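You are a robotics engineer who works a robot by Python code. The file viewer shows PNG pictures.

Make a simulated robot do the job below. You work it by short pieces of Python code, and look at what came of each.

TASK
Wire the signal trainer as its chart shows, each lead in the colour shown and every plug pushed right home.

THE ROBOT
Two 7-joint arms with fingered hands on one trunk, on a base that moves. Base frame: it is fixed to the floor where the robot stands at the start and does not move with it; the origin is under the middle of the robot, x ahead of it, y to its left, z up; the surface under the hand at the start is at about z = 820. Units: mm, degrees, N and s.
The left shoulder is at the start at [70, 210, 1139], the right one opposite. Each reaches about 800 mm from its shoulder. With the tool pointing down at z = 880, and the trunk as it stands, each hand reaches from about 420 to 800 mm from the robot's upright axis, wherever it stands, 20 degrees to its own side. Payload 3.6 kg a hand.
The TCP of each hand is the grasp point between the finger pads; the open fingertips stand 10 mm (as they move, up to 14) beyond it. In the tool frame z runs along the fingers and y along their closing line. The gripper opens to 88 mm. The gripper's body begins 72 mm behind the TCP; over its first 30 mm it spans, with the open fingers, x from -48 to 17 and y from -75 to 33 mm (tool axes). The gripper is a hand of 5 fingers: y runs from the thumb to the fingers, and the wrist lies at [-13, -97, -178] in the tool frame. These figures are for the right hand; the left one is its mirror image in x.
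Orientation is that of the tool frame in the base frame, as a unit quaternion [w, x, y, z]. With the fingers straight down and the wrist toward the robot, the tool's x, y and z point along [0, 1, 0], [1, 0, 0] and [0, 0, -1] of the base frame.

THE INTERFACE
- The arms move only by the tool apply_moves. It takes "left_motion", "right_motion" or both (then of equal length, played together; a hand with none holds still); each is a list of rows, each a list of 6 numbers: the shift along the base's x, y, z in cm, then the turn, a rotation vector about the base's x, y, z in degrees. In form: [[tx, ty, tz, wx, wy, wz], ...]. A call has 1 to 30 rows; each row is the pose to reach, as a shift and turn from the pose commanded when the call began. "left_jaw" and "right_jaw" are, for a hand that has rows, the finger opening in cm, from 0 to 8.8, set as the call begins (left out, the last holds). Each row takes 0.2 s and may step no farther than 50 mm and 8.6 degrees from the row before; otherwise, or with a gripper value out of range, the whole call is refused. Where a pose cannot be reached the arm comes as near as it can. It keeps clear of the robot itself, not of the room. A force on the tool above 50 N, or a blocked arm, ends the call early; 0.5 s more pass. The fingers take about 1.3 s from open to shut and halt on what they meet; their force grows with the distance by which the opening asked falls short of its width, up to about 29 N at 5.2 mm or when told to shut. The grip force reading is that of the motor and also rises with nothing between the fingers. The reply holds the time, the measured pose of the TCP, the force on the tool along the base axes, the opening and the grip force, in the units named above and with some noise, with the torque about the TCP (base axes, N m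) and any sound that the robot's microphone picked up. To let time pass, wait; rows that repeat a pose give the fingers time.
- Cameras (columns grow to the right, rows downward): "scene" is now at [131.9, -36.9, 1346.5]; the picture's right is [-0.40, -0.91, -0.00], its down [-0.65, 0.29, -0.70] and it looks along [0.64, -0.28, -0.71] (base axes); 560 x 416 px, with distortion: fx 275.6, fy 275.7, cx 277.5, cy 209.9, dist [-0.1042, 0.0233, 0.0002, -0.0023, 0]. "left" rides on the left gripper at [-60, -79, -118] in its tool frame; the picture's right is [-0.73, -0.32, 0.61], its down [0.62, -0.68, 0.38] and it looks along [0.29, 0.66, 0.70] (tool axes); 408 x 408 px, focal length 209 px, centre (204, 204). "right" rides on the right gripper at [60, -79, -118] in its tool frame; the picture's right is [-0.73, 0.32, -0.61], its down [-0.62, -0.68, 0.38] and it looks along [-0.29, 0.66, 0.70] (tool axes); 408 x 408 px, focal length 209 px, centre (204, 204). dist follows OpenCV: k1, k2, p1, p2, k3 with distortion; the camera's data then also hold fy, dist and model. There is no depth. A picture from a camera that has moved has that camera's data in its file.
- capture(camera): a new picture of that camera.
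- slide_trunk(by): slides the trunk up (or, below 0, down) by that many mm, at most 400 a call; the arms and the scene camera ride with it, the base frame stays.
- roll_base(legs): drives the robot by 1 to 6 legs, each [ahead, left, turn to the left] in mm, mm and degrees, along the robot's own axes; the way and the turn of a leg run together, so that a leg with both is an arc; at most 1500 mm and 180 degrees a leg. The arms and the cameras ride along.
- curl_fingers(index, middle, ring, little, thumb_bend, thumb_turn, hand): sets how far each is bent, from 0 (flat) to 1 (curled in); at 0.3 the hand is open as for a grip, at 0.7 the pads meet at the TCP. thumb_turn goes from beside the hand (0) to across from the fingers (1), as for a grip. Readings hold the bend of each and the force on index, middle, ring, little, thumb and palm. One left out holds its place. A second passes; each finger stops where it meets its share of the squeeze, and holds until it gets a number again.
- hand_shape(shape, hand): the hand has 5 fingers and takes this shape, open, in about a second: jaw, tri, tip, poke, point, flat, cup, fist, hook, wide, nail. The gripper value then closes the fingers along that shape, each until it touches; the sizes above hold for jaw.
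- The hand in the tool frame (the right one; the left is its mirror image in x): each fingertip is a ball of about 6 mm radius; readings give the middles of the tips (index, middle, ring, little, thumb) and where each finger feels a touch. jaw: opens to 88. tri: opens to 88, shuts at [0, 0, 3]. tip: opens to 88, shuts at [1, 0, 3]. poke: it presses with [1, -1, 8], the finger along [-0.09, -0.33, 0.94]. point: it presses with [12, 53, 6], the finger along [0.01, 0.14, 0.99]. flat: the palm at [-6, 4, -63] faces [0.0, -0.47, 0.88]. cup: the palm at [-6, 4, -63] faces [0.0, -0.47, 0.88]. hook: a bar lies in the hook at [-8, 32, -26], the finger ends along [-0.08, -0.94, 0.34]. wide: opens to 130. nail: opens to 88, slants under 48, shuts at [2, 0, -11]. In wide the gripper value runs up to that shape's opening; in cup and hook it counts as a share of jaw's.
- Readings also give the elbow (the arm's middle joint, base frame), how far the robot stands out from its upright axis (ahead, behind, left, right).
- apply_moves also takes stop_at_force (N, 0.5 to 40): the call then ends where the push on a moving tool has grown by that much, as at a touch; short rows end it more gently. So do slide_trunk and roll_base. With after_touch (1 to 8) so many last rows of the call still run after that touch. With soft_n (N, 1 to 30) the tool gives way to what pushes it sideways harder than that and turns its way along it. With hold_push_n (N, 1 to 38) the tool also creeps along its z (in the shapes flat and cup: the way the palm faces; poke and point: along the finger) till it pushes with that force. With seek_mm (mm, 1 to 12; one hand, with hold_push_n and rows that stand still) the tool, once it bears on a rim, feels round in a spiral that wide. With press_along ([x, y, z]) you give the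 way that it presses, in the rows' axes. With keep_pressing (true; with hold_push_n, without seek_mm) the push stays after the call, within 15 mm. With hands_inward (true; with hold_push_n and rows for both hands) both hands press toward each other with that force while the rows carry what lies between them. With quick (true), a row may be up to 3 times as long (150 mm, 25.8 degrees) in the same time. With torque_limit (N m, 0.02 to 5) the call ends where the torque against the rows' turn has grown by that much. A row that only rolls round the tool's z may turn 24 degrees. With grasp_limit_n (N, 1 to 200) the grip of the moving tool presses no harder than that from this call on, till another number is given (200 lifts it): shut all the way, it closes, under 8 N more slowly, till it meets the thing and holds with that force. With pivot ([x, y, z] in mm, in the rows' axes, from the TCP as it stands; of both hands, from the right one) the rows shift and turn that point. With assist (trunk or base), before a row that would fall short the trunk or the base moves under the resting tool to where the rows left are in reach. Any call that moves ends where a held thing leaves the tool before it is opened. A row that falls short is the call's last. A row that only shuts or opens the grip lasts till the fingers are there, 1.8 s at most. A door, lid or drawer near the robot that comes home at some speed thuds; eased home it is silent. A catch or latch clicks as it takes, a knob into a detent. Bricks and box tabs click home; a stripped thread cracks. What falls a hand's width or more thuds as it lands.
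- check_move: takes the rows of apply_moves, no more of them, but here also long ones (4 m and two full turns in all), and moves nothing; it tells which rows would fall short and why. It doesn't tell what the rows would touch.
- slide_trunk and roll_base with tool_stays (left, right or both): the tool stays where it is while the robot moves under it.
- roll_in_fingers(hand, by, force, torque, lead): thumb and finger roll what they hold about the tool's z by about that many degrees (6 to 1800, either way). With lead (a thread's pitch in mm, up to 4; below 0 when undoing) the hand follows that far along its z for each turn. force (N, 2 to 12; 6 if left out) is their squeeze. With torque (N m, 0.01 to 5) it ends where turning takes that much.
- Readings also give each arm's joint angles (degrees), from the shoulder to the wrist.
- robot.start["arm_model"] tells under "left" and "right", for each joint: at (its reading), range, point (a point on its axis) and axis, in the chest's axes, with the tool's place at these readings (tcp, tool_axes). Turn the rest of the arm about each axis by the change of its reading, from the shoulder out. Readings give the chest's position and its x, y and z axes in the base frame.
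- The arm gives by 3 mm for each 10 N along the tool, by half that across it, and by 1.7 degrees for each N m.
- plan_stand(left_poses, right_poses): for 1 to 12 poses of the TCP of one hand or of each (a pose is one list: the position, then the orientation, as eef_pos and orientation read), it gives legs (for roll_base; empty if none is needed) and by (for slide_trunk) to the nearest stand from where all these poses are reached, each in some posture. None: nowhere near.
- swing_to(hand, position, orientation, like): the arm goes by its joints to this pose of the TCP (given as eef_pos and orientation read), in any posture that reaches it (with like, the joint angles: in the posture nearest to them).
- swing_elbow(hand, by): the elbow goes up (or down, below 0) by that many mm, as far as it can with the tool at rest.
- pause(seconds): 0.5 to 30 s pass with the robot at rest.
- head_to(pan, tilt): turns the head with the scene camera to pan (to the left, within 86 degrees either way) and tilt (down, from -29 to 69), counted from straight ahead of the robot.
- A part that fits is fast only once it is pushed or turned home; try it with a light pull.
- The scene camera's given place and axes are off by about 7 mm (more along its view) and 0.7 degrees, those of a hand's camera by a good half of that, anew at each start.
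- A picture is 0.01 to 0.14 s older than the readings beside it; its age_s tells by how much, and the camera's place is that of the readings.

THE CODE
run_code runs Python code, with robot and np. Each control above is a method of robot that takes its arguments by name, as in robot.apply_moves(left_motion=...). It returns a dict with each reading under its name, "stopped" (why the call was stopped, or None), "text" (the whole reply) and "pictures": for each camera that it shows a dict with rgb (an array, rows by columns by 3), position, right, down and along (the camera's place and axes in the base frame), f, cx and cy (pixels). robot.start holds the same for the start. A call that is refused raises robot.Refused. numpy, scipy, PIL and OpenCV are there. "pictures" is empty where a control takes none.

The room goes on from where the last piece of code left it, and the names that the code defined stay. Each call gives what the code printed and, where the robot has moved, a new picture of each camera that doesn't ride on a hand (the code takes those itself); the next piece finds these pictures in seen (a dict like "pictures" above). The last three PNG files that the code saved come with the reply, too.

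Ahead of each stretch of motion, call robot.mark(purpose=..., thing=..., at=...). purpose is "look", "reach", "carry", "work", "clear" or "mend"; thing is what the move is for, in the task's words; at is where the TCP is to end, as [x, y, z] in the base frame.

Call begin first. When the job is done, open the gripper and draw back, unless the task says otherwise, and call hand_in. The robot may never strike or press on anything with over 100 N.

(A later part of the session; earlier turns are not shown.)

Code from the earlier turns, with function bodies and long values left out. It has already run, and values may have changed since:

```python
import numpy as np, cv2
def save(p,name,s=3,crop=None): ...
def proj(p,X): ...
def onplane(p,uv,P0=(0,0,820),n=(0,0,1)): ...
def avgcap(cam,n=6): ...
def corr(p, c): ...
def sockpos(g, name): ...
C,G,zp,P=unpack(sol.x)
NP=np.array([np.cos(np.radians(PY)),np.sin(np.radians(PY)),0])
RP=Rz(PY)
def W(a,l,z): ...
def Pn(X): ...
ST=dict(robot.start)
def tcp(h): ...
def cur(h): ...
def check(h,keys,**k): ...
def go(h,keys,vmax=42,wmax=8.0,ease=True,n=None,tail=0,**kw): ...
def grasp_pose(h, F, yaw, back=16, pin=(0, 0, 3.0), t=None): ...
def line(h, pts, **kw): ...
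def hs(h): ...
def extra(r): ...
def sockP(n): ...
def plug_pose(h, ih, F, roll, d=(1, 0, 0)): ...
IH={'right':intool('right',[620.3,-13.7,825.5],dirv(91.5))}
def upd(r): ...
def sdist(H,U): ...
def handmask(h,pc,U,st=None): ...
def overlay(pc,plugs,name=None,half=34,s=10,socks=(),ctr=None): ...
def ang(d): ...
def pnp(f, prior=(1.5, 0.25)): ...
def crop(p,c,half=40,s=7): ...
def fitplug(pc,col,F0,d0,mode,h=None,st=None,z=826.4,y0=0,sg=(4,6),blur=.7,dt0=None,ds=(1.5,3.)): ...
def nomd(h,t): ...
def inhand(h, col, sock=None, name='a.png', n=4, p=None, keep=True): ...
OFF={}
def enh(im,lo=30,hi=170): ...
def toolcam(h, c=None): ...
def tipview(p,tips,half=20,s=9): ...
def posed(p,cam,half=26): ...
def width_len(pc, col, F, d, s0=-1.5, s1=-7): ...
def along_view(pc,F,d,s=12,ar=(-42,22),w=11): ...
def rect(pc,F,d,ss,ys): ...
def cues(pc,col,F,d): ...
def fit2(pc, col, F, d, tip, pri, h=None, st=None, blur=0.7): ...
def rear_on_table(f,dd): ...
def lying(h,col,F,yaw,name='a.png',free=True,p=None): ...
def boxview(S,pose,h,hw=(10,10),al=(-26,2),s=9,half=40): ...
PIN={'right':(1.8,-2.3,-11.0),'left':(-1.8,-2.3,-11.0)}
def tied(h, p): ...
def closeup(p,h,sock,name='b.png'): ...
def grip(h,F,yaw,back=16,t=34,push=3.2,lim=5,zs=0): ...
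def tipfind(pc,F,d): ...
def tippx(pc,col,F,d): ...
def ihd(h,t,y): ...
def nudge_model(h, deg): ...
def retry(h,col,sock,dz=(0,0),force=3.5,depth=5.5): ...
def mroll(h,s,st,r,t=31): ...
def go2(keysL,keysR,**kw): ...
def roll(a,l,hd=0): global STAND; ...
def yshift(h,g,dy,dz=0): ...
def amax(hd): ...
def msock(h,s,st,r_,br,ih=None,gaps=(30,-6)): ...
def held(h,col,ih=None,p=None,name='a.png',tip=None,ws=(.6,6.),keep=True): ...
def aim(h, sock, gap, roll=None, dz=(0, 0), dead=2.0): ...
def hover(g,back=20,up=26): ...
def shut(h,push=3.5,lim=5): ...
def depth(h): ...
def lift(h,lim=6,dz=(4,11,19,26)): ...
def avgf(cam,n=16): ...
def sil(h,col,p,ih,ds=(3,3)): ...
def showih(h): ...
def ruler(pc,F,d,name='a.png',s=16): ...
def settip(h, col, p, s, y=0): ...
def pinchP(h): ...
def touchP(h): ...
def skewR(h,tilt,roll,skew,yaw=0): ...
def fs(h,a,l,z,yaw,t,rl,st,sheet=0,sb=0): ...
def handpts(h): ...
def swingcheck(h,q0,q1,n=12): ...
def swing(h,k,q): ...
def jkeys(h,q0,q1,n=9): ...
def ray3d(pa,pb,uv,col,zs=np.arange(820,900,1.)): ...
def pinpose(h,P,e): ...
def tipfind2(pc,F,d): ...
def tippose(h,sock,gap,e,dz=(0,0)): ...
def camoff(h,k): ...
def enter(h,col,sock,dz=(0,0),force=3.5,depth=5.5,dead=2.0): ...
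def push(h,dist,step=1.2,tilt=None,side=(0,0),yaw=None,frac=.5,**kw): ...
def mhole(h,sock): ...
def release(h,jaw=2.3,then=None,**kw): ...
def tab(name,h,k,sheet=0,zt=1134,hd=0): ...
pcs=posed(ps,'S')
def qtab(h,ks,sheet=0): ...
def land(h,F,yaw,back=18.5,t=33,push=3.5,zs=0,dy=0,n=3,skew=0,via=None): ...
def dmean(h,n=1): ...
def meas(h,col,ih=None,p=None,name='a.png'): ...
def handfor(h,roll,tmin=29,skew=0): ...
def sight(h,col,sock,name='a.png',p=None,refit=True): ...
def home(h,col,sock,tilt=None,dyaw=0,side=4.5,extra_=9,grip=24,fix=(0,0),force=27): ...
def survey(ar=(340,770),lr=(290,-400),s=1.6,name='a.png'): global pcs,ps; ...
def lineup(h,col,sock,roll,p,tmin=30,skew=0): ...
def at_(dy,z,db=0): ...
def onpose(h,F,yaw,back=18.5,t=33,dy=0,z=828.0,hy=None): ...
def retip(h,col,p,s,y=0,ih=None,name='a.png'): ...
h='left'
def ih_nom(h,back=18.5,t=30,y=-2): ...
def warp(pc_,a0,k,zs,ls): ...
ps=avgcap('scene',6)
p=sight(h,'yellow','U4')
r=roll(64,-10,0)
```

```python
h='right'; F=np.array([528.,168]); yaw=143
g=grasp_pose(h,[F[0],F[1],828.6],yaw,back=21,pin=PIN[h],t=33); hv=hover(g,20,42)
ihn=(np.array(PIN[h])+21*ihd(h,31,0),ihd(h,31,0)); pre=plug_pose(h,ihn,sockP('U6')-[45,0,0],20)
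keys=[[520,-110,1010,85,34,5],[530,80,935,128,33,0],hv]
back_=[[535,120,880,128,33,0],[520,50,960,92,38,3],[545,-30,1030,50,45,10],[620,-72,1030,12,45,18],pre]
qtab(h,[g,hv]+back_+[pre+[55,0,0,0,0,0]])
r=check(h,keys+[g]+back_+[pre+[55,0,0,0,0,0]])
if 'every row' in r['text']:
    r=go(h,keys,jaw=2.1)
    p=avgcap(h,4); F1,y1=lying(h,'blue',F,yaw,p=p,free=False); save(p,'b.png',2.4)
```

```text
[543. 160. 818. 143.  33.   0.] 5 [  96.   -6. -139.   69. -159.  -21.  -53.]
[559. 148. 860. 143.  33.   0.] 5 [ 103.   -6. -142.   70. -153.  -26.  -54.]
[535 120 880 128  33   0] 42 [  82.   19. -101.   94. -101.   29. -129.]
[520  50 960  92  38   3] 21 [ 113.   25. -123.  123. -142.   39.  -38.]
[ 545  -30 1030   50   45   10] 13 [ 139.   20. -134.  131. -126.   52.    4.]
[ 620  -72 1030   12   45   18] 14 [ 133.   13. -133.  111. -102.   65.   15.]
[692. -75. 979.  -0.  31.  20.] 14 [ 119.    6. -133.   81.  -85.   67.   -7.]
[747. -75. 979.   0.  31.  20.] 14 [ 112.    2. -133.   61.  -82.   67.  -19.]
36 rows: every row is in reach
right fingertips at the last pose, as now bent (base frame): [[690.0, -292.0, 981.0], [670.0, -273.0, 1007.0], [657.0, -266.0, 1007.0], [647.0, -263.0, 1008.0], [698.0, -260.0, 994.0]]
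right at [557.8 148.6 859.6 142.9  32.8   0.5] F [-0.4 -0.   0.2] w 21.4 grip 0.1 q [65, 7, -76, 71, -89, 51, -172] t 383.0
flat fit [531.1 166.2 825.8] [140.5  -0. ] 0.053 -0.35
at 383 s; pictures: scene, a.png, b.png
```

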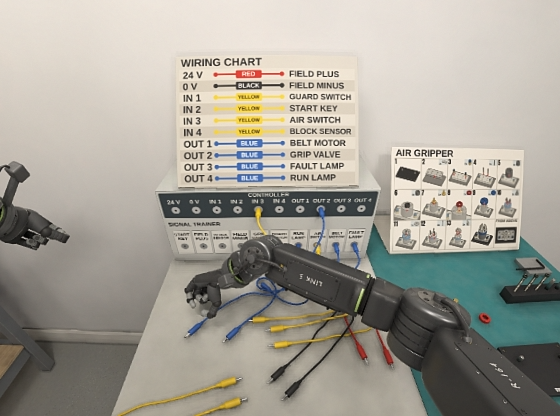

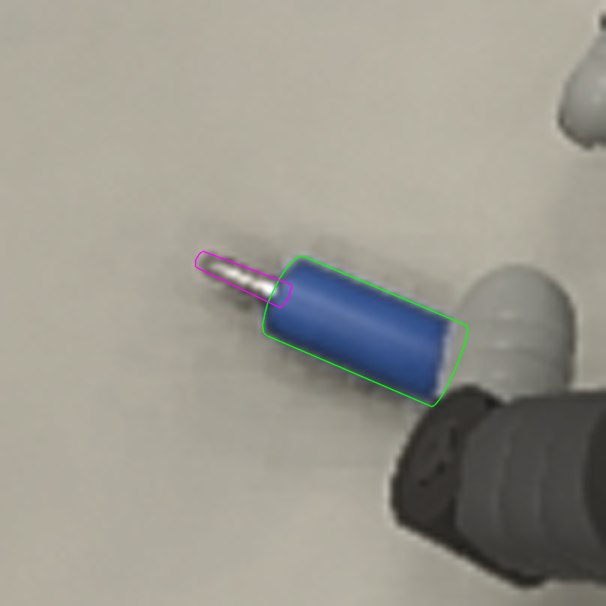

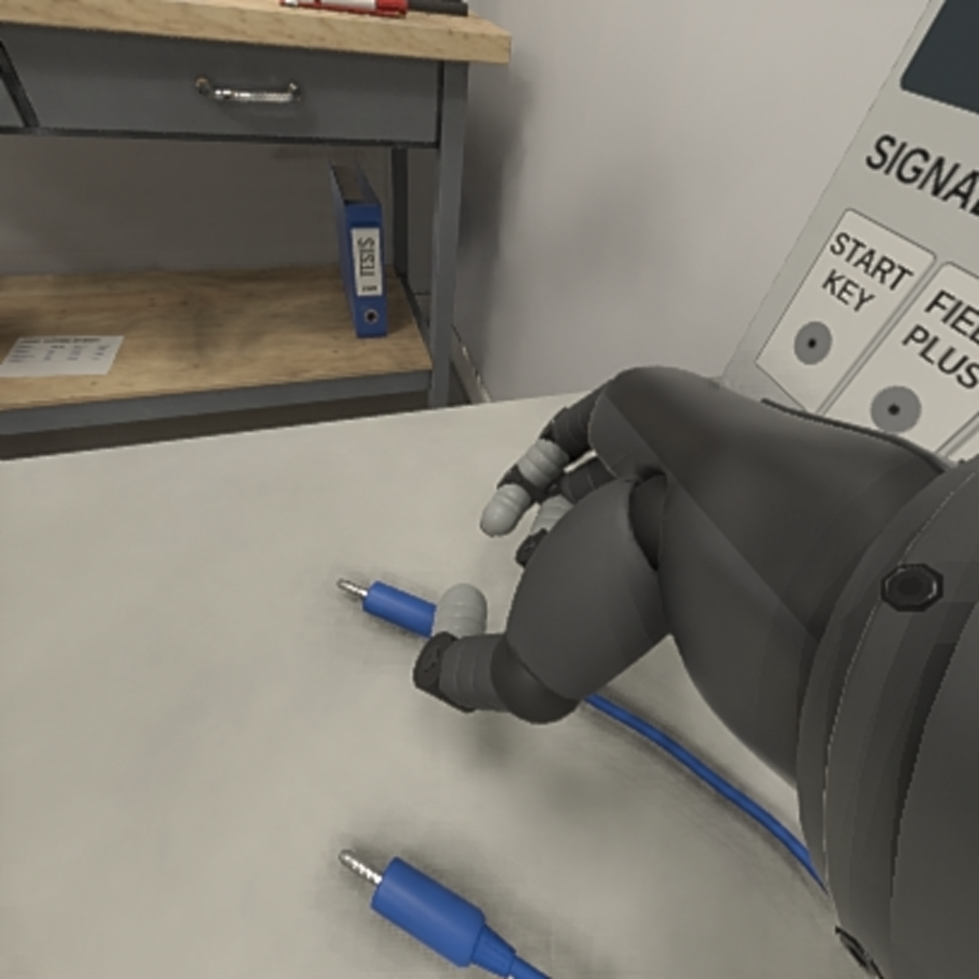

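```python
print(Pn(ST['right_elbow']).round())
if Pn(ST['right_elbow'])[2]>960:
    zb=land(h,F1,y1,back=20.5,skew=2); print(Pn(ST['right_elbow']).round())
    if zb<828.8: shut(h); print(depth(h))
```

```text
[ 412. -230. 1015.]
right at [546.5 155.8 817.8 138.8  33.3   0.3] F [0.5 0.4 0.1] w 21.4 grip 0.1 q [61, 8, -79, 72, -95, 44, -166] t 385.7
right at [545.7 158.4 816.1 138.8  33.3   0.2] F [ 0.6 -0.8  4.1] w 21.5 grip 0.0 q [61, 8, -79, 72, -95, 44, -167] t 387.0
  tips [1.8, 16.0, -11.0] [2.1, -17.1, -11.7] ff [3.3, 0.0, 0.2, 0.0, 1.4, 0.0] touch [[-1.9, 14.5, -5.6], None, None, None, [-2.2, -18.7, -4.1]] M [ 0.01 -0.05  0.  ]
  ballsP [array([559.7, 167.4, 826.2]), array([538. , 142.4, 827.1])] touchP [array([558.8, 166.2, 819.7]), array([536.5, 141.6, 818.4])]
[ 405. -232.  990.]
right at [544.9 157.7 815.2 138.8  33.3   0.2] F [1.  0.9 3.1] w 8.3 grip 5.1 q [61, 8, -79, 72, -95, 44, -167] t 388.4
  tips [2.9, 9.4, -11.2] [2.5, -11.7, -11.5] ff [6.2, 0.0, 0.2, 0.1, 4.3, 0.0] touch [[0.3, 7.4, -9.0], None, None, None, [1.3, -8.3, -11.3]] M [ 0.01 -0.04  0.02]
  ballsP [array([553.9, 162.3, 826.1]), array([540.4, 146.1, 826.2])] touchP [array([553.3, 160.2, 822.9]), array([543.3, 148.1, 825.4])]
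2.0
at 388 s; pictures: scene
```

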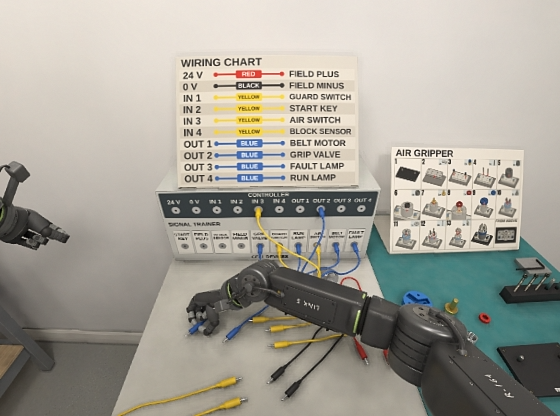

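```python
robot.mark(purpose='carry',thing='blue plug to OUT 1',at=list(W(715,-75,979)))
lift(h,lim=6,dz=(4,11,18))
ih=ih_nom(h,20.5,31,-3); pre0=plug_pose(h,ih,sockP('U6')-[42,0,-2],15)
keys=[[535,120,875,128,33,0],[520,50,935,92,35,3],[545,-25,990,50,38,10],[610,-68,1010,14,38,15]]
r=check(h,keys+[pre0,pre0+[52,0,0,0,0,0]])
if 'every row' in r['text'] and depth(h)<1.6:
    r=go(h,keys,jaw=0,grasp_limit_n=200,vmax=34); hs(h); print(depth(h))
    p=avgcap(h,3); save(p,'b.png',2.4); ps=avgcap('scene',3); save(ps,'c.png',4,(150,180,400,400))
    _=meas(h,'blue',ih=ih,p=p)
```

```text
right at [545.2 157.2 831.8 138.8  33.3   0.3] F [0.2 0.6 0.6] w 7.3 grip 3.1 q [62, 8, -79, 74, -95, 45, -164] t 389.6
  tips [2.9, 7.9, -10.3] [2.5, -11.7, -11.5] ff [2.6, 0.0, 0.1, 0.1, 2.7, 0.1] touch [[2.0, 4.0, -10.2], None, None, None, [1.9, -6.7, -12.1]] M [-0.02 -0.03  0.  ]
  shallow by 0.2
21 rows: every row is in reach
right fingertips at the last pose, as now bent (base frame): [[693.0, -284.0, 989.0], [669.0, -271.0, 1016.0], [655.0, -264.0, 1016.0], [645.0, -259.0, 1015.0], [697.0, -265.0, 995.0]]
right at [ 610.6  -67.2 1011.1   13.8   37.5   14.5] F [-1.3 -0.6 -0.2] w 5.3 grip 13.1 q [121, 19, -119, 110, -106, 80, 3] t 393.9
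  tips [2.6, 6.9, -9.8] [3.3, -10.2, -11.5] ff [12.7, 0.0, 0.0, 0.0, 12.7, 0.0] touch [[3.0, 4.5, -10.9], None, None, None, [3.0, -6.7, -12.1]] M [-0.02 -0.01 -0.01]
-0.7
tip reads 14.1; in tool [21.  -0.4 -1.4] tilt 26.6 yaw 2.6 back 20.3 axis-pinch [-0.1  0.3  0.2] th 10.5
at 394 s; pictures: scene, b.png, c.png, a.png
```

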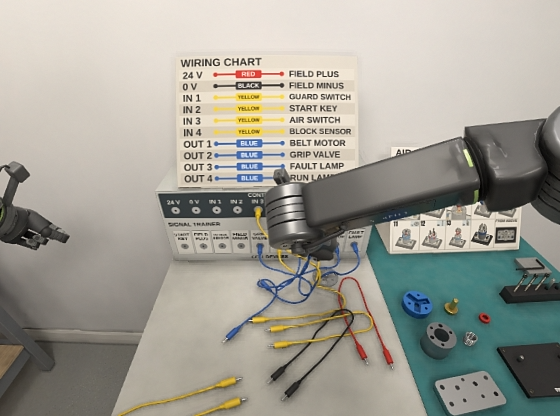

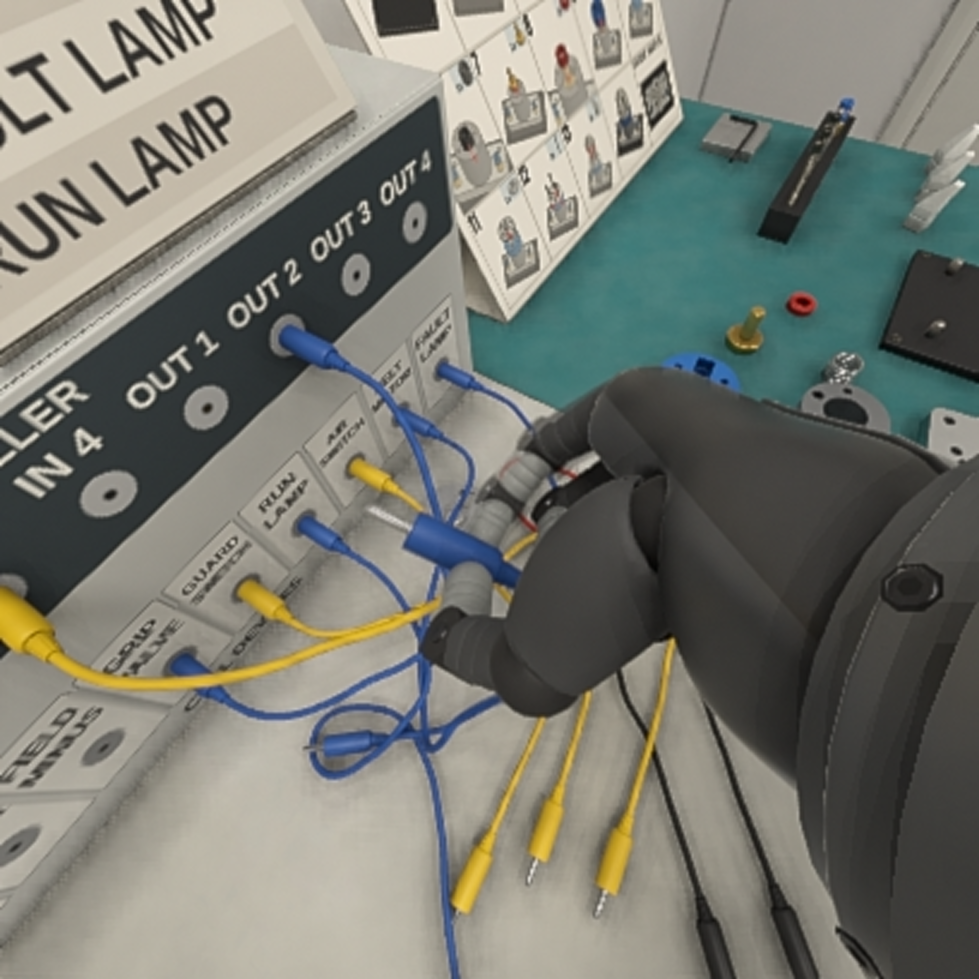

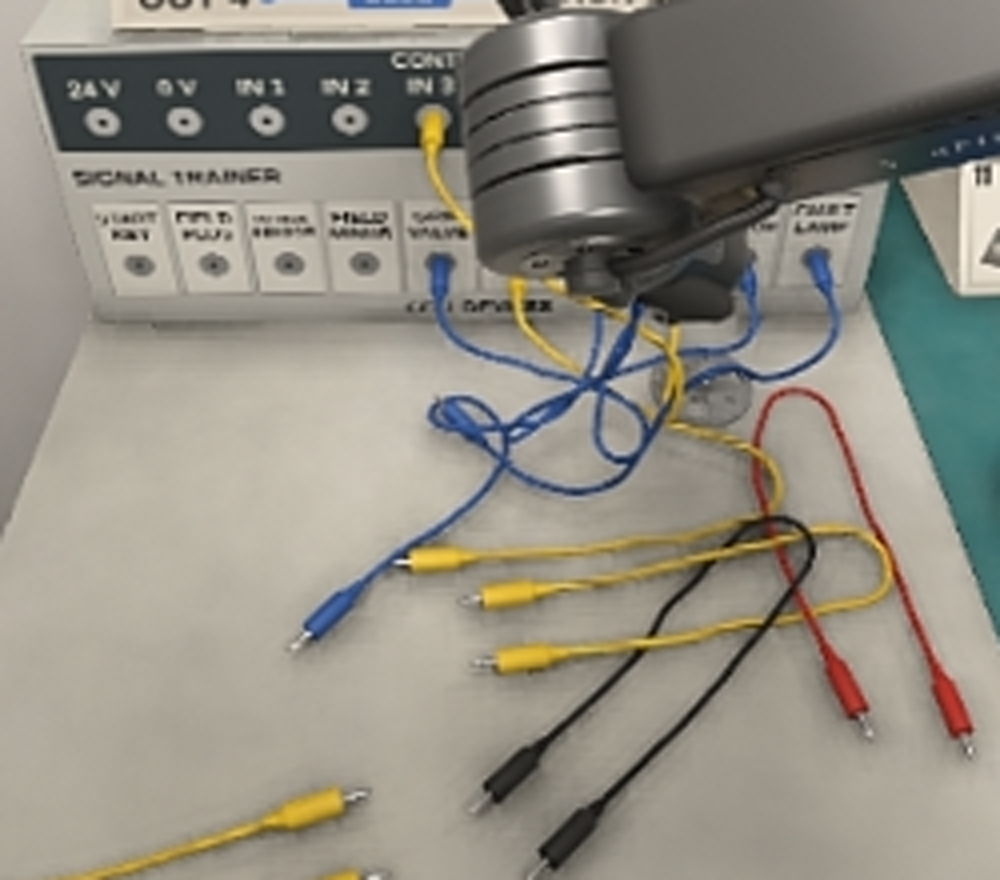

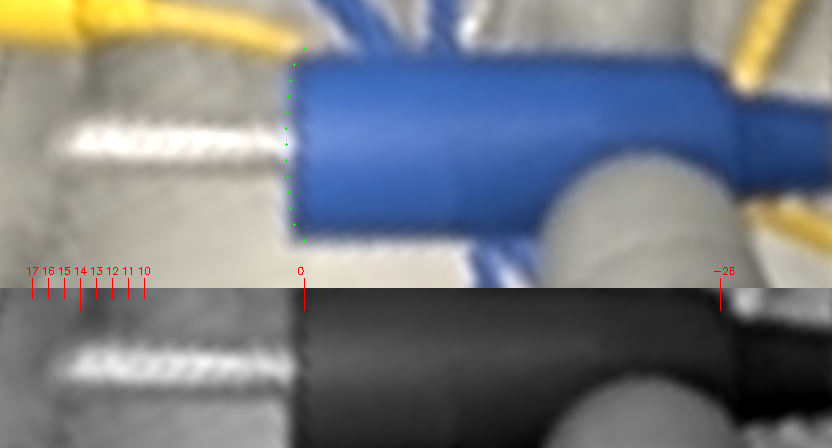

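```python
retip(h,'blue',p,15.7,-0.1,ih_nom(h,20.5,22,1),name='c.png')
_=sight(h,'blue','U6',p=p,refit=False,name=None)
e=handfor(h,15,24); k=tippose(h,'U6',24,e); print(k.round(1))
keys=[[675,-73,995,4,(e[1]+36)/2-3,15],k]
r=check(h,keys+[k+[16,0,0,0,0,0]])
if 'every row' in r['text']:
    r=go(h,keys,vmax=22); hs(h); ih0=IH[h]
    p=sight(h,'blue','U6'); pp,R=tcp(h); ruler(corr(tied(h,p),C['R']),pp+R@IH[h][0],R@IH[h][1],'b.png'); showih(h); save(p,'c.png',2.4)
```

```text
tip reads [14.8  0.5]; in tool [22.6 -2.2 -3.9] tilt 18.5 yaw -2.5 back 20.7 axis-pinch [-0.1  0.3  0.2] th 1.3
sockets ['U5', 'U6', 'U8', 'U9', 'L3'] off [0.2 1.2 0.2] dir [11.4 19. ]
   tip-socket [-114.6   12.7   43.1]  face-socket [-127.6   10.1   38.6] camera off panel 183
[710.4 -73.6 976.2  -2.6  21.9  14.6]
5 rows: every row is in reach
right fingertips at the last pose, as now bent (base frame): [[677.0, -277.0, 985.0], [652.0, -268.0, 1019.0], [638.0, -263.0, 1019.0], [628.0, -258.0, 1019.0], [680.0, -260.0, 991.0]]
right at [709.7 -75.1 976.9  -2.5  22.2  14.7] F [ 0.2 -0.8 -0.2] w 4.6 grip 13.1 q [113, 2, -128, 64, -81, 79, -23] t 396.2
  tips [2.6, 6.9, -9.8] [4.2, -10.4, -12.7] ff [16.5, 0.1, 0.1, 0.1, 16.5, 0.0] touch [[3.4, 5.1, -10.5], None, None, None, [4.4, -6.9, -11.5]] M [ 0.    0.   -0.03]
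moved in hand [ 0.6 -0.1 -2.5] 5.2 deg sockets ['U5', 'U6', 'U8', 'U9'] off [-0.8 -0.5  1.3] dir [-2.3  9.2]
   tip-socket [-10.3  -0.6   3.4]  face-socket [-24.1  -0.1   1.2] camera off panel 36
in tool [23.2 -2.3 -6.3] tilt 13.3 yaw -2.5 back 20.4 axis-pinch [-0.   0.3  0.2] th -3.0
at 396 s; pictures: scene, a.png, b.png, c.png
```

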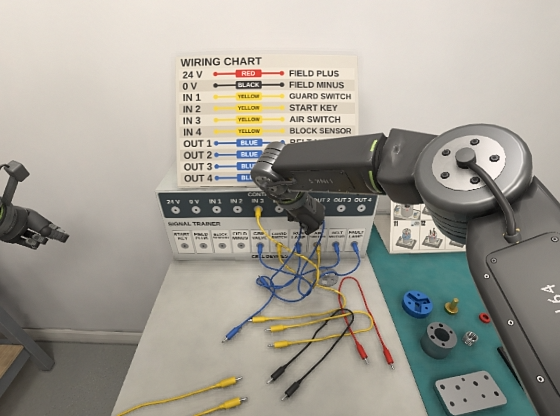

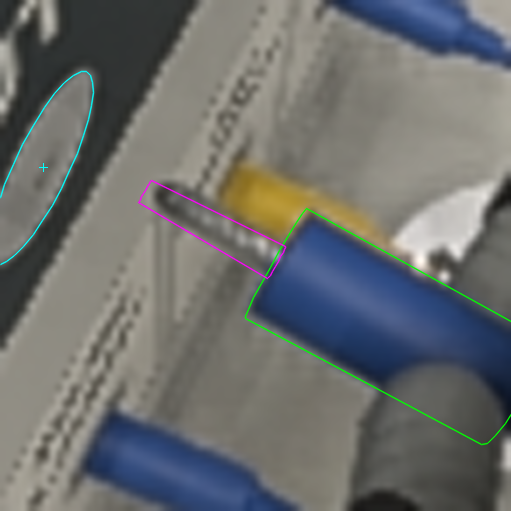

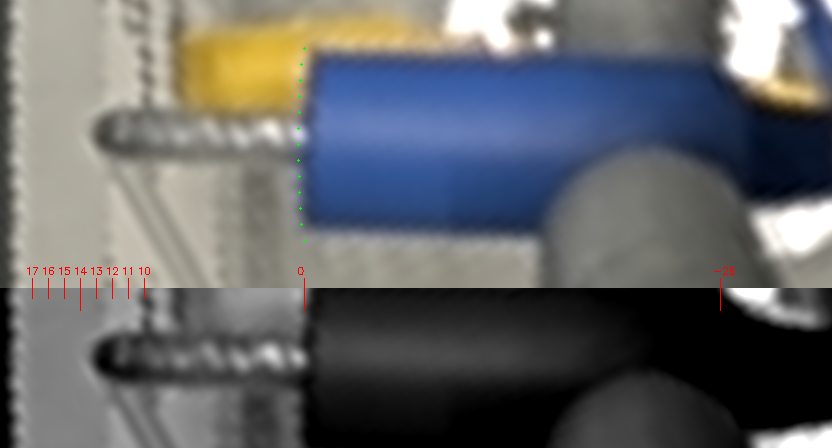

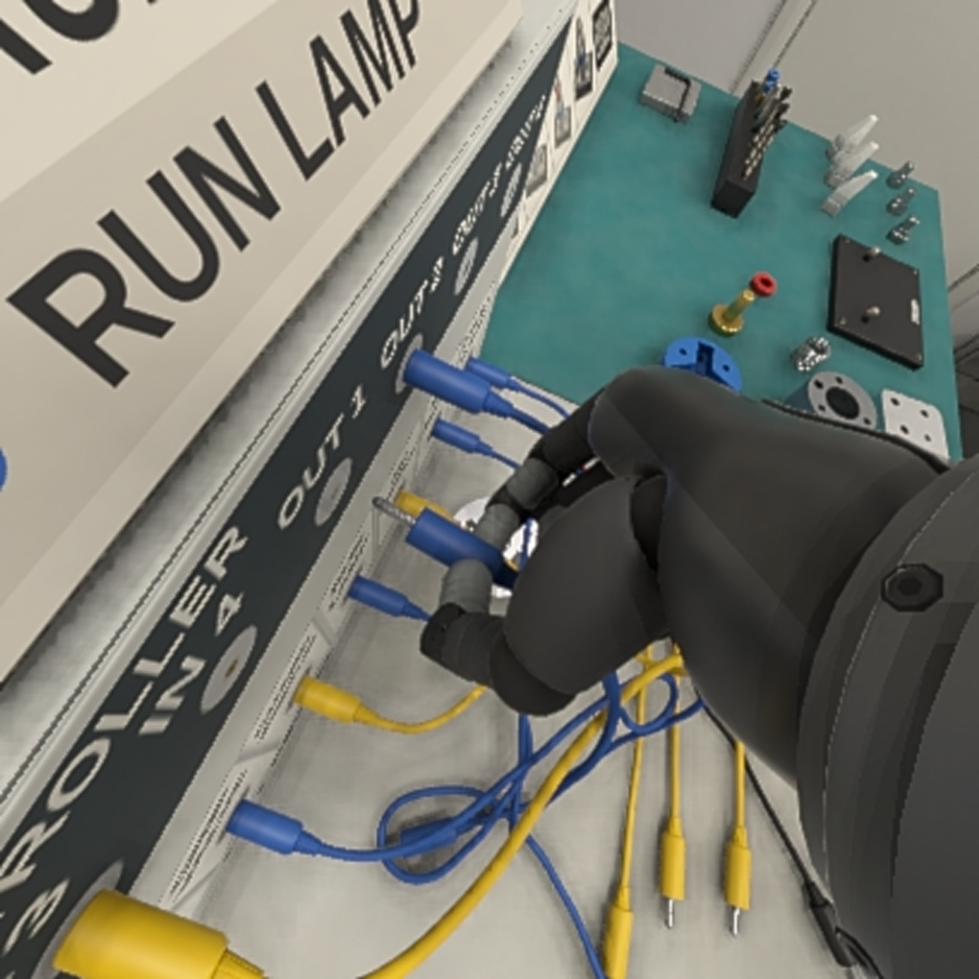

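```python
retip(h,'blue',p,13.2,-0.7,ih_nom(h,20.4,19,2),name='b.png')
_=sight(h,'blue','U6',p=p,refit=False)
```

```text
tip reads [14.  -0.3]; in tool [22.3 -0.3 -4. ] tilt 19.2 yaw 3.3 back 20.3 axis-pinch [-0.2  0.3  0.7] th 4.9
sockets ['U5', 'U6', 'U8', 'U9'] off [-0.8 -0.5  1.3] dir [-6.4  2.1]
   tip-socket [-10.3  -3.   -1.3]  face-socket [-24.2  -1.4  -1.8] camera off panel 36
at 396 s; pictures: b.png, a.png
```

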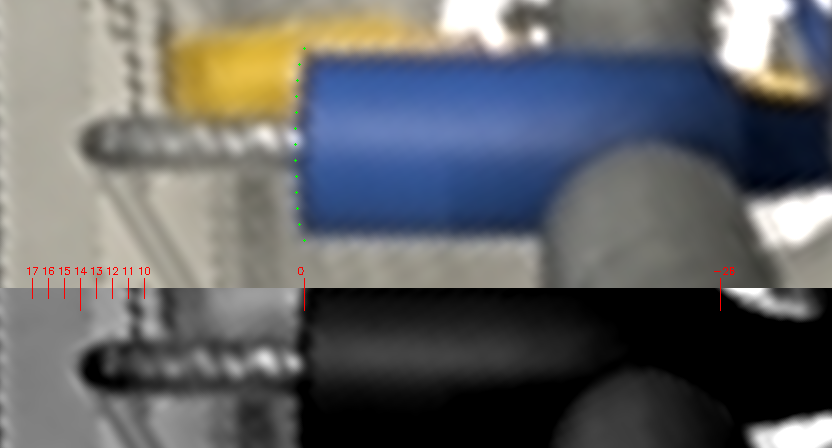

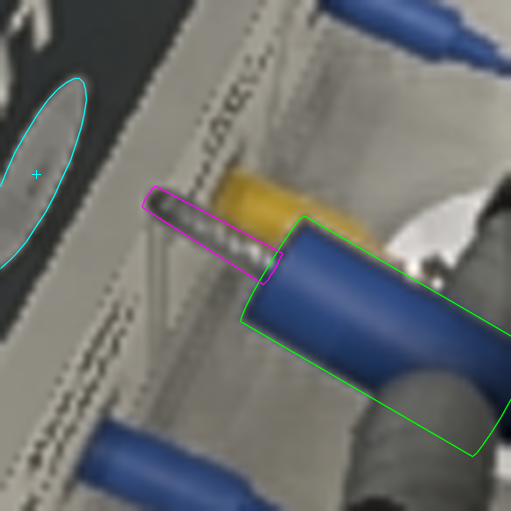

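```python
p=enter(h,'blue','U6',dead=3,dz=(0,-.3))
```

```text
STOPPED: stopped in row 10 (right hand): the force on the tool changed by as much as was asked; the commanded pose now lies on the row's line, as far along as the tool got
right at [720.8 -72.9 976.9   0.7  21.1  14.6] F [-2.1  1.  -0.1] w 6.1 grip 18.8 q [111, 2, -127, 60, -81, 79, -29] t 398.6
  tips [3.6, 7.0, -10.8] [2.8, -11.6, -12.0] ff [16.5, 0.0, 0.1, 0.0, 17.2, 0.1] touch [[2.9, 4.3, -11.1], None, None, None, [3.8, -6.6, -11.9]] M [-0.01 -0.04 -0.01]
  > stopped in row 10 (right hand): the force on the tool changed by as much as was asked; the commanded pose now lies on the row's line, as far along as the tool got
moved in hand [-2.1 -0.6  1.6] 7.8 deg sockets ['U5', 'U8'] off [-0.4  0.4  0.1] dir [-1.  -6.6]
   tip-socket [-0.5  2.  -4.6]  face-socket [-14.4   2.2  -3. ] camera off panel 25
pinch-axis [-33.5   2.7  -0.4] depth -0.2
at 399 s; pictures: scene, a.png, b.png
```

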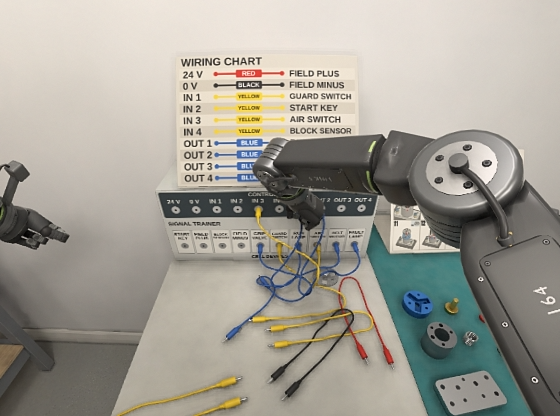

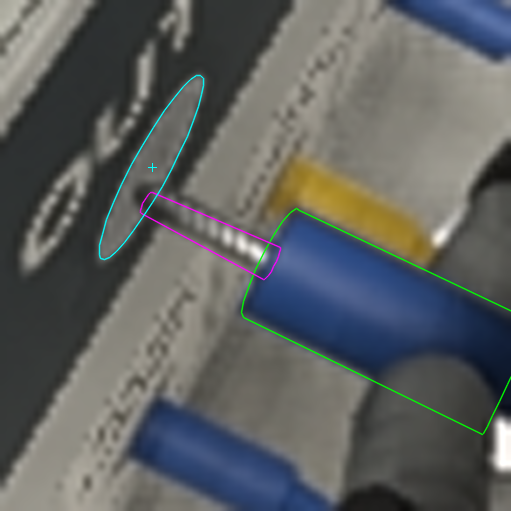

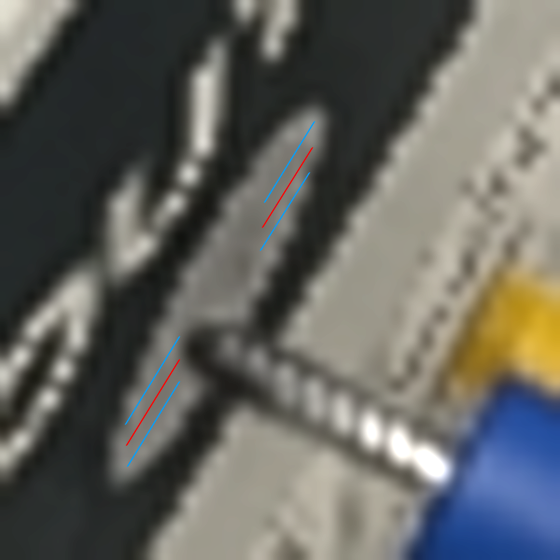

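```python
pp,R=tcp(h); pc=corr(tied(h,p),C['R']); X=sockpos(G,'U6')+RP@OFF[h]; ci=proj(pc,X)[0].round().astype(int)+[5,0]
def panelpt(pc,uv,X):
    v=np.ravel(onplane(pc,np.array(uv,float),X[2]))-pc['position']; return Pn(pc['position']+v*((X-pc['position'])@NP)/(v@NP)-X)
uv=np.array([186,346])/14+ci-20-.5; print('tip on panel',panelpt(pc,uv,X).round(1))
pc,F,d=sil(h,'blue',p,ih_nom(h,20,19,-3)); showih(h); ruler(pc,F,d,'a.png'); _=sight(h,'blue','U6',p=p,refit=False,name='b.png')
```

```text
tip on panel [-0.   3.4  0.5]
in tool [21.8 -2.6 -4.7] tilt 18.3 yaw -1.8 back 19.8 axis-pinch [-0.2  0.3  0.5] th 1.1
sockets ['U5', 'U8'] off [-0.4  0.4  0.1] dir [1.7 3.2]
   tip-socket [0.2 3.6 0.8]  face-socket [-13.8   3.2   0.1] camera off panel 25
at 399 s; pictures: a.png, b.png
```

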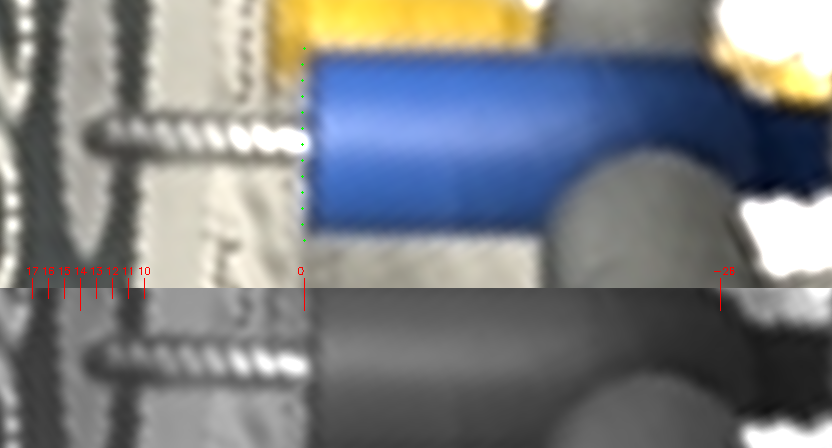

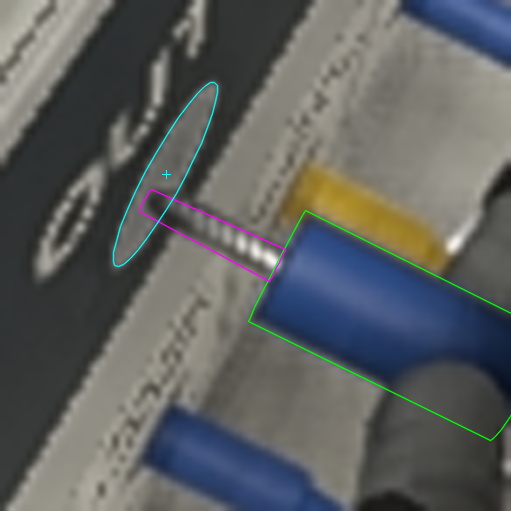

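```python
robot.mark(purpose='mend',thing='blue plug into OUT 1',at=list(W(*(cur(h)[:3]+[5,-3,0]))))
c=cur(h); r=line(h,[c+[-2,-.3,0,0,0,0],c+[-3,-1.8,-.3,0,0,0],c+[-3,-3.1,-.5,0,0,0]],stop_at_force=4); hs(h)
p=avgcap(h,5); pc,F,d=sil(h,'blue',p,ih_nom(h,20,18.5,-1),ds=(4,1.5)); showih(h); _=sight(h,'blue','U6',p=p,refit=False); closeup(p,h,'U6')
```

```text
right at [718.3 -76.8 976.9   0.6  21.1  14.6] F [ 0.1 -0.5  0.1] w 5.7 grip 13.5 q [112, 2, -127, 62, -82, 78, -28] t 399.8
  tips [7.0, 7.1, -9.9] [2.8, -11.6, -12.0] ff [11.7, 0.1, 0.0, 0.0, 11.8, 0.0] touch [[5.8, 4.3, -11.6], None, None, None, [4.4, -6.8, -11.4]] M [-0.01 -0.01  0.  ]
in tool [22.4 -5.  -3.5] tilt 19.2 yaw -9.1 back 19.2 axis-pinch [-0.4  0.3  1.2] th -1.5
sockets ['U5', 'U6', 'U8'] off [-0.6 -0.6  0.6] dir [8.9 4. ]
   tip-socket [-1.2  4.9  0.3]  face-socket [-15.    2.7  -0.7] camera off panel 28
at 400 s; pictures: scene, a.png, b.png
```

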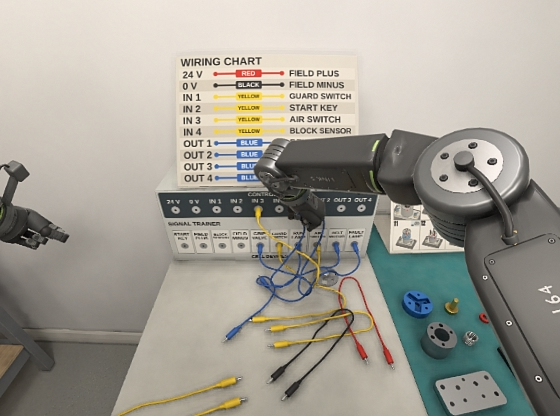

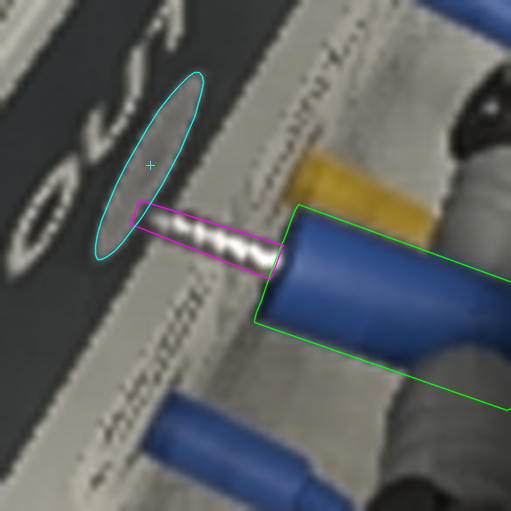

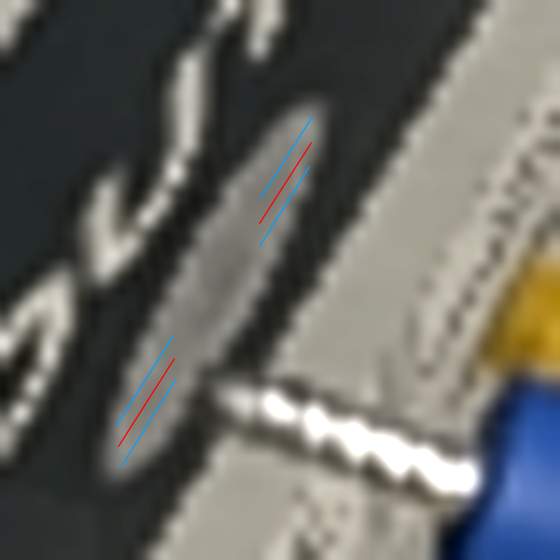

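```python
def enter2(h,col,sock,dz=(0,0),dead=6,depth_=5,force=3.5,g0=16):
    a=aim(h,sock,g0,dz=dz,dead=dead); c=cur(h); n=max(1,int(np.ceil(max(np.linalg.norm(a[:3]-c[:3])/3,abs(a[3:]-c[3:]).max()/3))))
    pts=[c+(a-c)*u for u in np.arange(1,n+1)/n]+[aim(h,sock,g,dz=dz,dead=dead) for g in np.arange(g0-.7,14-depth_-.01,-.9)]
    r=line(h,pts,stop_at_force=force); hs(h); extra(r); ih0=IH[h]
    p=avgcap(h,5); pc,F,d=sil(h,col,p,ih0,ds=(4,1.5)); showih(h); _=sight(h,col,sock,p=p,refit=False); closeup(p,h,sock); print('pinch-axis',(pinchP(h)-sockP(sock)-OFF[h]).round(1),'depth',depth(h)); return p
p=enter2(h,'blue','U6',dz=(0,-.3))
```

```text
STOPPED: stopped in row 10 (right hand): the force on the tool changed by as much as was asked; the commanded pose now lies on the row's line, as far along as the tool got
right at [721.2 -78.2 978.   -3.4  19.4  14.5] F [-2.9 -1.  -1.1] w 5.8 grip 20.2 q [110, 1, -127, 57, -80, 82, -29] t 402.5
  tips [3.8, 7.6, -11.0] [2.8, -11.6, -12.0] ff [18.0, 0.0, 0.0, 0.0, 17.0, 0.0] touch [[3.5, 3.9, -10.5], None, None, None, [3.0, -6.3, -11.8]] M [ 0.02 -0.03 -0.05]
  > stopped in row 10 (right hand): the force on the tool changed by as much as was asked; the commanded pose now lies on the row's line, as far along as the tool got
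in tool [21.7 -0.3 -4.8] tilt 17.9 yaw 4.2 back 19.6 axis-pinch [-0.2  0.3  0.7] th 4.0
sockets ['U5', 'U6'] off [0.4 0.9 0.3] dir [-7.8  0.4]
   tip-socket [-0.3 -8.   0.1]  face-socket [-14.2  -6.1   0. ] camera off panel 19
pinch-axis [-33.6  -3.3   0.6] depth 0.3
at 403 s; pictures: scene, a.png, b.png
```

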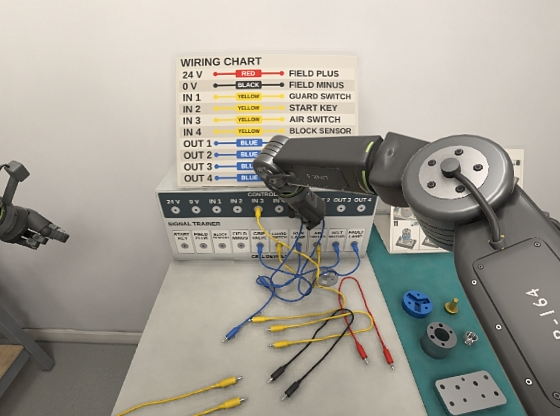

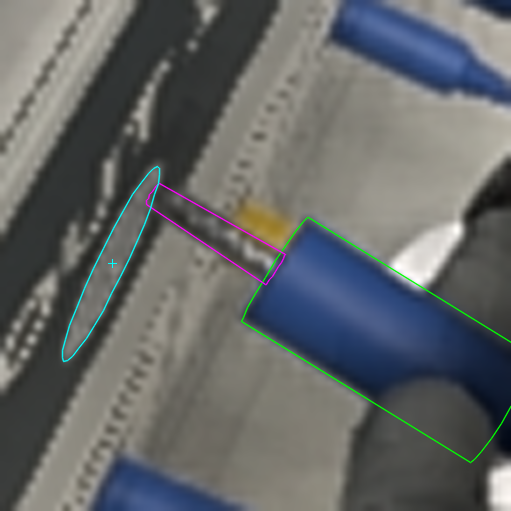

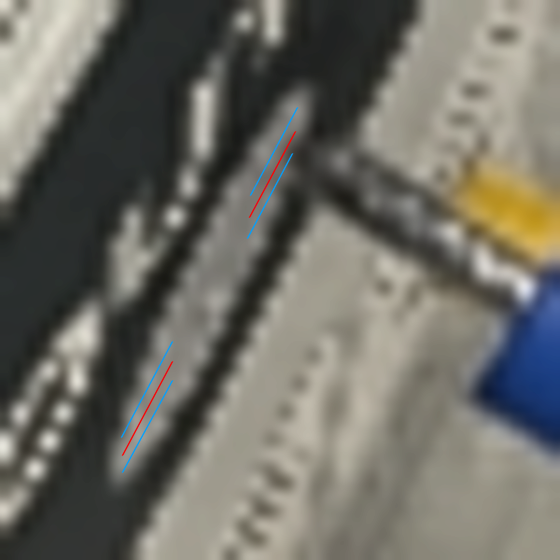

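```python
c=cur(h); e=np.array([2,21,14.6]); k=tippose(h,'U6',16.3,e,dz=(0,0))
r=line(h,[c-[2.5,0,0,0,0,0],c-[4.5,0,0,0,0,0],(c+k)/2-[3,0,0,0,0,0],k-[1,0,0,0,0,0],k]); hs(h)
def look(h,col,sock,ds=(4,1.5),tip=True):
    ih0=IH[h]; p=avgcap(h,6); pc,F,d=sil(h,col,p,ih0,ds=ds); showih(h); _=sight(h,col,sock,p=p,refit=False); ruler(pc,F,d,'c.png'); closeup(p,h,sock); print('pinch-axis',(pinchP(h)-sockP(sock)-OFF[h]).round(1),'depth',depth(h),'tip reads',tipfind2(pc,F,d).round(1)); return p
p=look(h,'blue','U6')
```

```text
right at [719.  -73.3 976.4   2.2  21.1  14.7] F [-0.4 -0.1 -0.4] w 5.2 grip 13.7 q [112, 2, -128, 62, -81, 77, -29] t 404.4
  tips [4.0, 7.5, -10.1] [2.1, -11.4, -12.7] ff [12.2, 0.1, 0.1, 0.1, 12.4, 0.0] touch [[4.0, 4.3, -11.3], None, None, None, [2.1, -8.0, -11.4]] M [ 0.01 -0.01 -0.02]
in tool [21.4 -2.7 -2.8] tilt 18.4 yaw -3.1 back 20.1 axis-pinch [-0.7  0.3  2.2] th 0.6
sockets ['U5', 'U6', 'U8'] off [0.2 0.8 0.5] dir [4.5 3.3]
   tip-socket [-1.9  4.5 -1.7]  face-socket [-15.9   3.4  -2.5] camera off panel 29
pinch-axis [-36.    1.5  -1.4] depth 0.0 tip reads 11.6
at 405 s; pictures: scene, a.png, c.png, b.png
```

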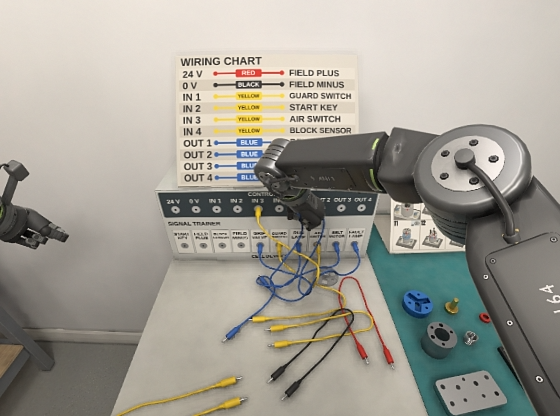

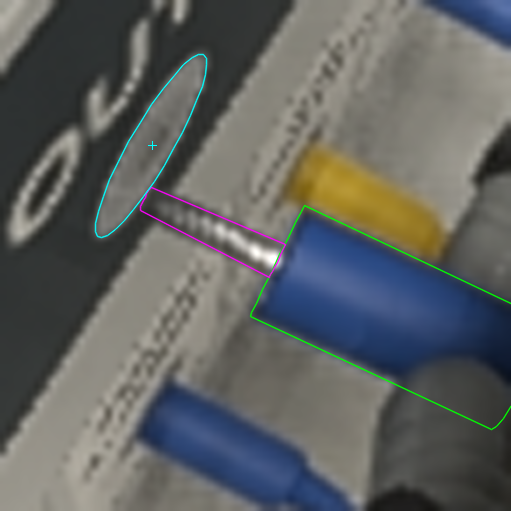

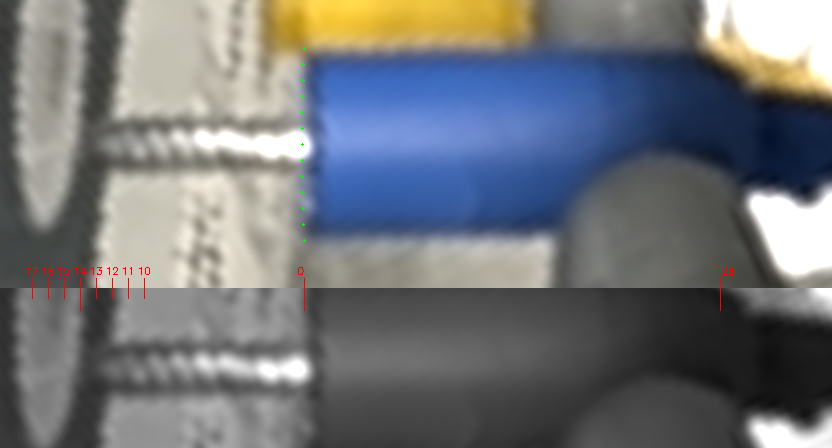

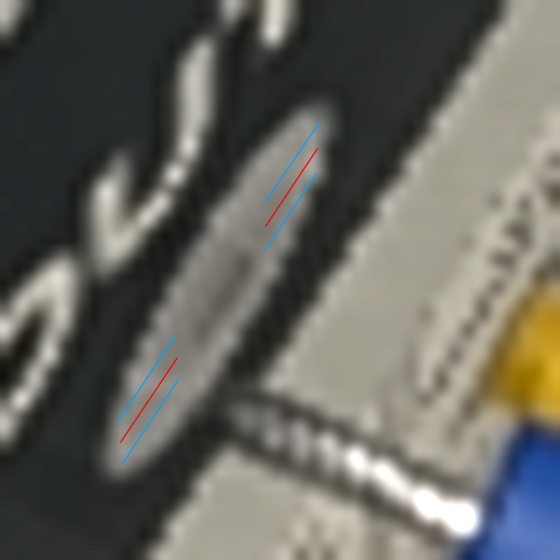

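```python
c=cur(h); P0=pinchP(h)
pts=[c+[1.0,-.5,.8,0,0,0]]+[c+[1.0,-1-1.0*i,.8,0,0,0] for i in range(8)]
r=line(h,pts,hold_push_n=1.5,press_along=[float(x) for x in NP]); hs(h); extra(r); print((pinchP(h)-P0).round(1))
p=look(h,'blue','U6',ds=(6,1.5))
```

```text
right at [721.1 -80.8 977.5   2.3  21.   14.6] F [-0.9  1.4  0.4] w 6.0 grip 13.1 q [112, 3, -128, 62, -81, 77, -30] t 409.7
  tips [2.5, 6.6, -11.0] [3.3, -11.6, -11.6] ff [11.4, 0.0, 0.0, 0.0, 12.6, 0.0] touch [[3.0, 4.0, -10.8], None, None, None, [2.6, -8.4, -12.4]] M [-0.02 -0.02  0.04]
[ 2.  -6.9  1.1]
in tool [21.4 -4.  -3.8] tilt 18.5 yaw -5.2 back 19.9 axis-pinch [-0.4  0.3  1.2] th -0.5
sockets ['U5', 'U8'] off [-0.4  0.8  0.7] dir [6.7 3.7]
   tip-socket [ 0.3 -1.4  0.4]  face-socket [-13.6  -3.   -0.5] camera off panel 26
pinch-axis [-33.4  -5.4  -0.5] depth -0.2 tip reads 20.8
at 410 s; pictures: scene, a.png, c.png, b.png
```

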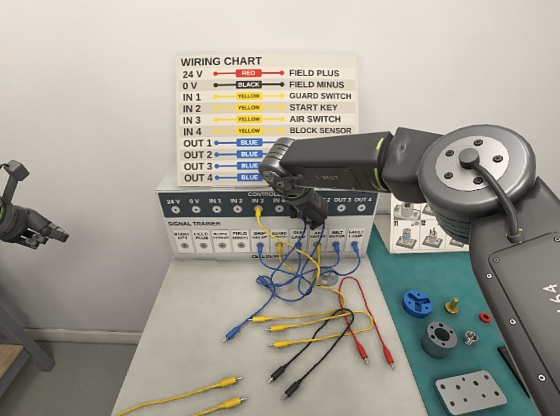

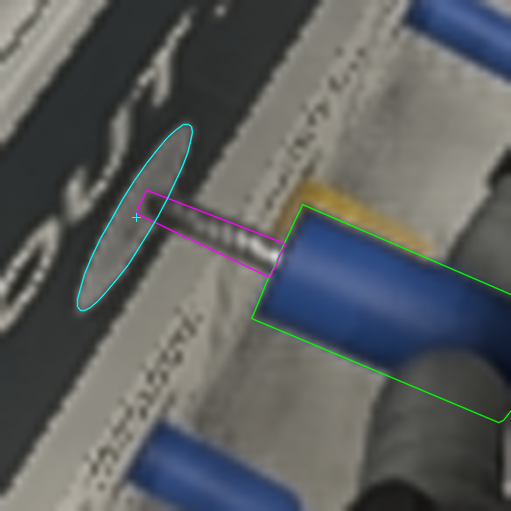

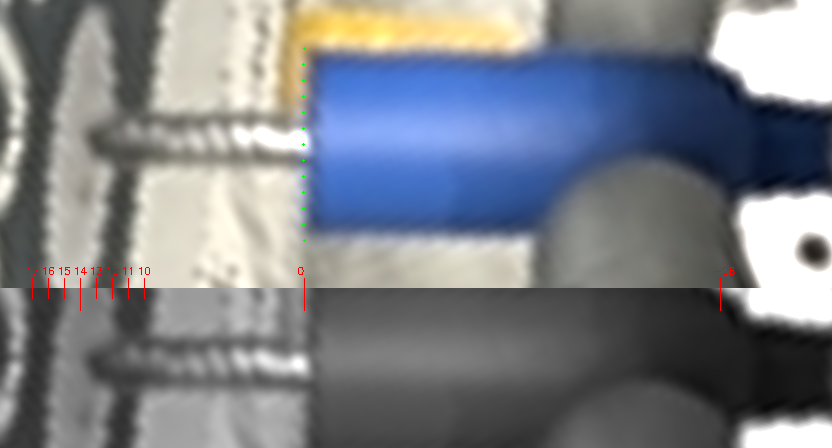

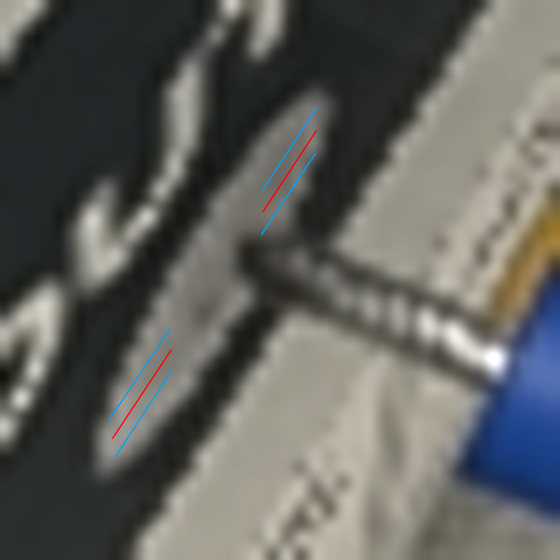

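```python
c=cur(h); P0=pinchP(h)
pts=[c+[.4*i,1.1*i,.15*i,0,0,0] for i in range(1,6)]
r=line(h,pts,hold_push_n=2.5,press_along=[float(x) for x in NP]); hs(h); extra(r); print((pinchP(h)-P0).round(1))
p=look(h,'blue','U6',ds=(6,1.5))
```

```text
right at [724.4 -75.8 977.8   2.2  21.   14.7] F [-1.3  0.6 -0.3] w 6.0 grip 13.6 q [112, 2, -128, 60, -81, 77, -31] t 412.0
  tips [2.5, 6.6, -11.0] [3.4, -11.4, -11.5] ff [16.3, 0.1, 0.0, 0.0, 16.5, 0.0] touch [[3.4, 4.0, -10.3], None, None, None, [4.5, -6.8, -11.9]] M [ 0.   -0.01 -0.01]
[3.4 4.9 0.2]
in tool [22.2 -2.2 -4.5] tilt 18.4 yaw -0.3 back 20.4 axis-pinch [-0.1  0.3  0.4] th 2.2
sockets ['U5', 'U6', 'U8'] off [0.4 0.3 0.1] dir [1.8 2.6]
   tip-socket [3.5 0.9 1.4]  face-socket [-10.5   0.4   0.8] camera off panel 23
pinch-axis [-30.8  -0.    0.3] depth -0.4 tip reads 15.8
at 412 s; pictures: scene, a.png, c.png, b.png
```

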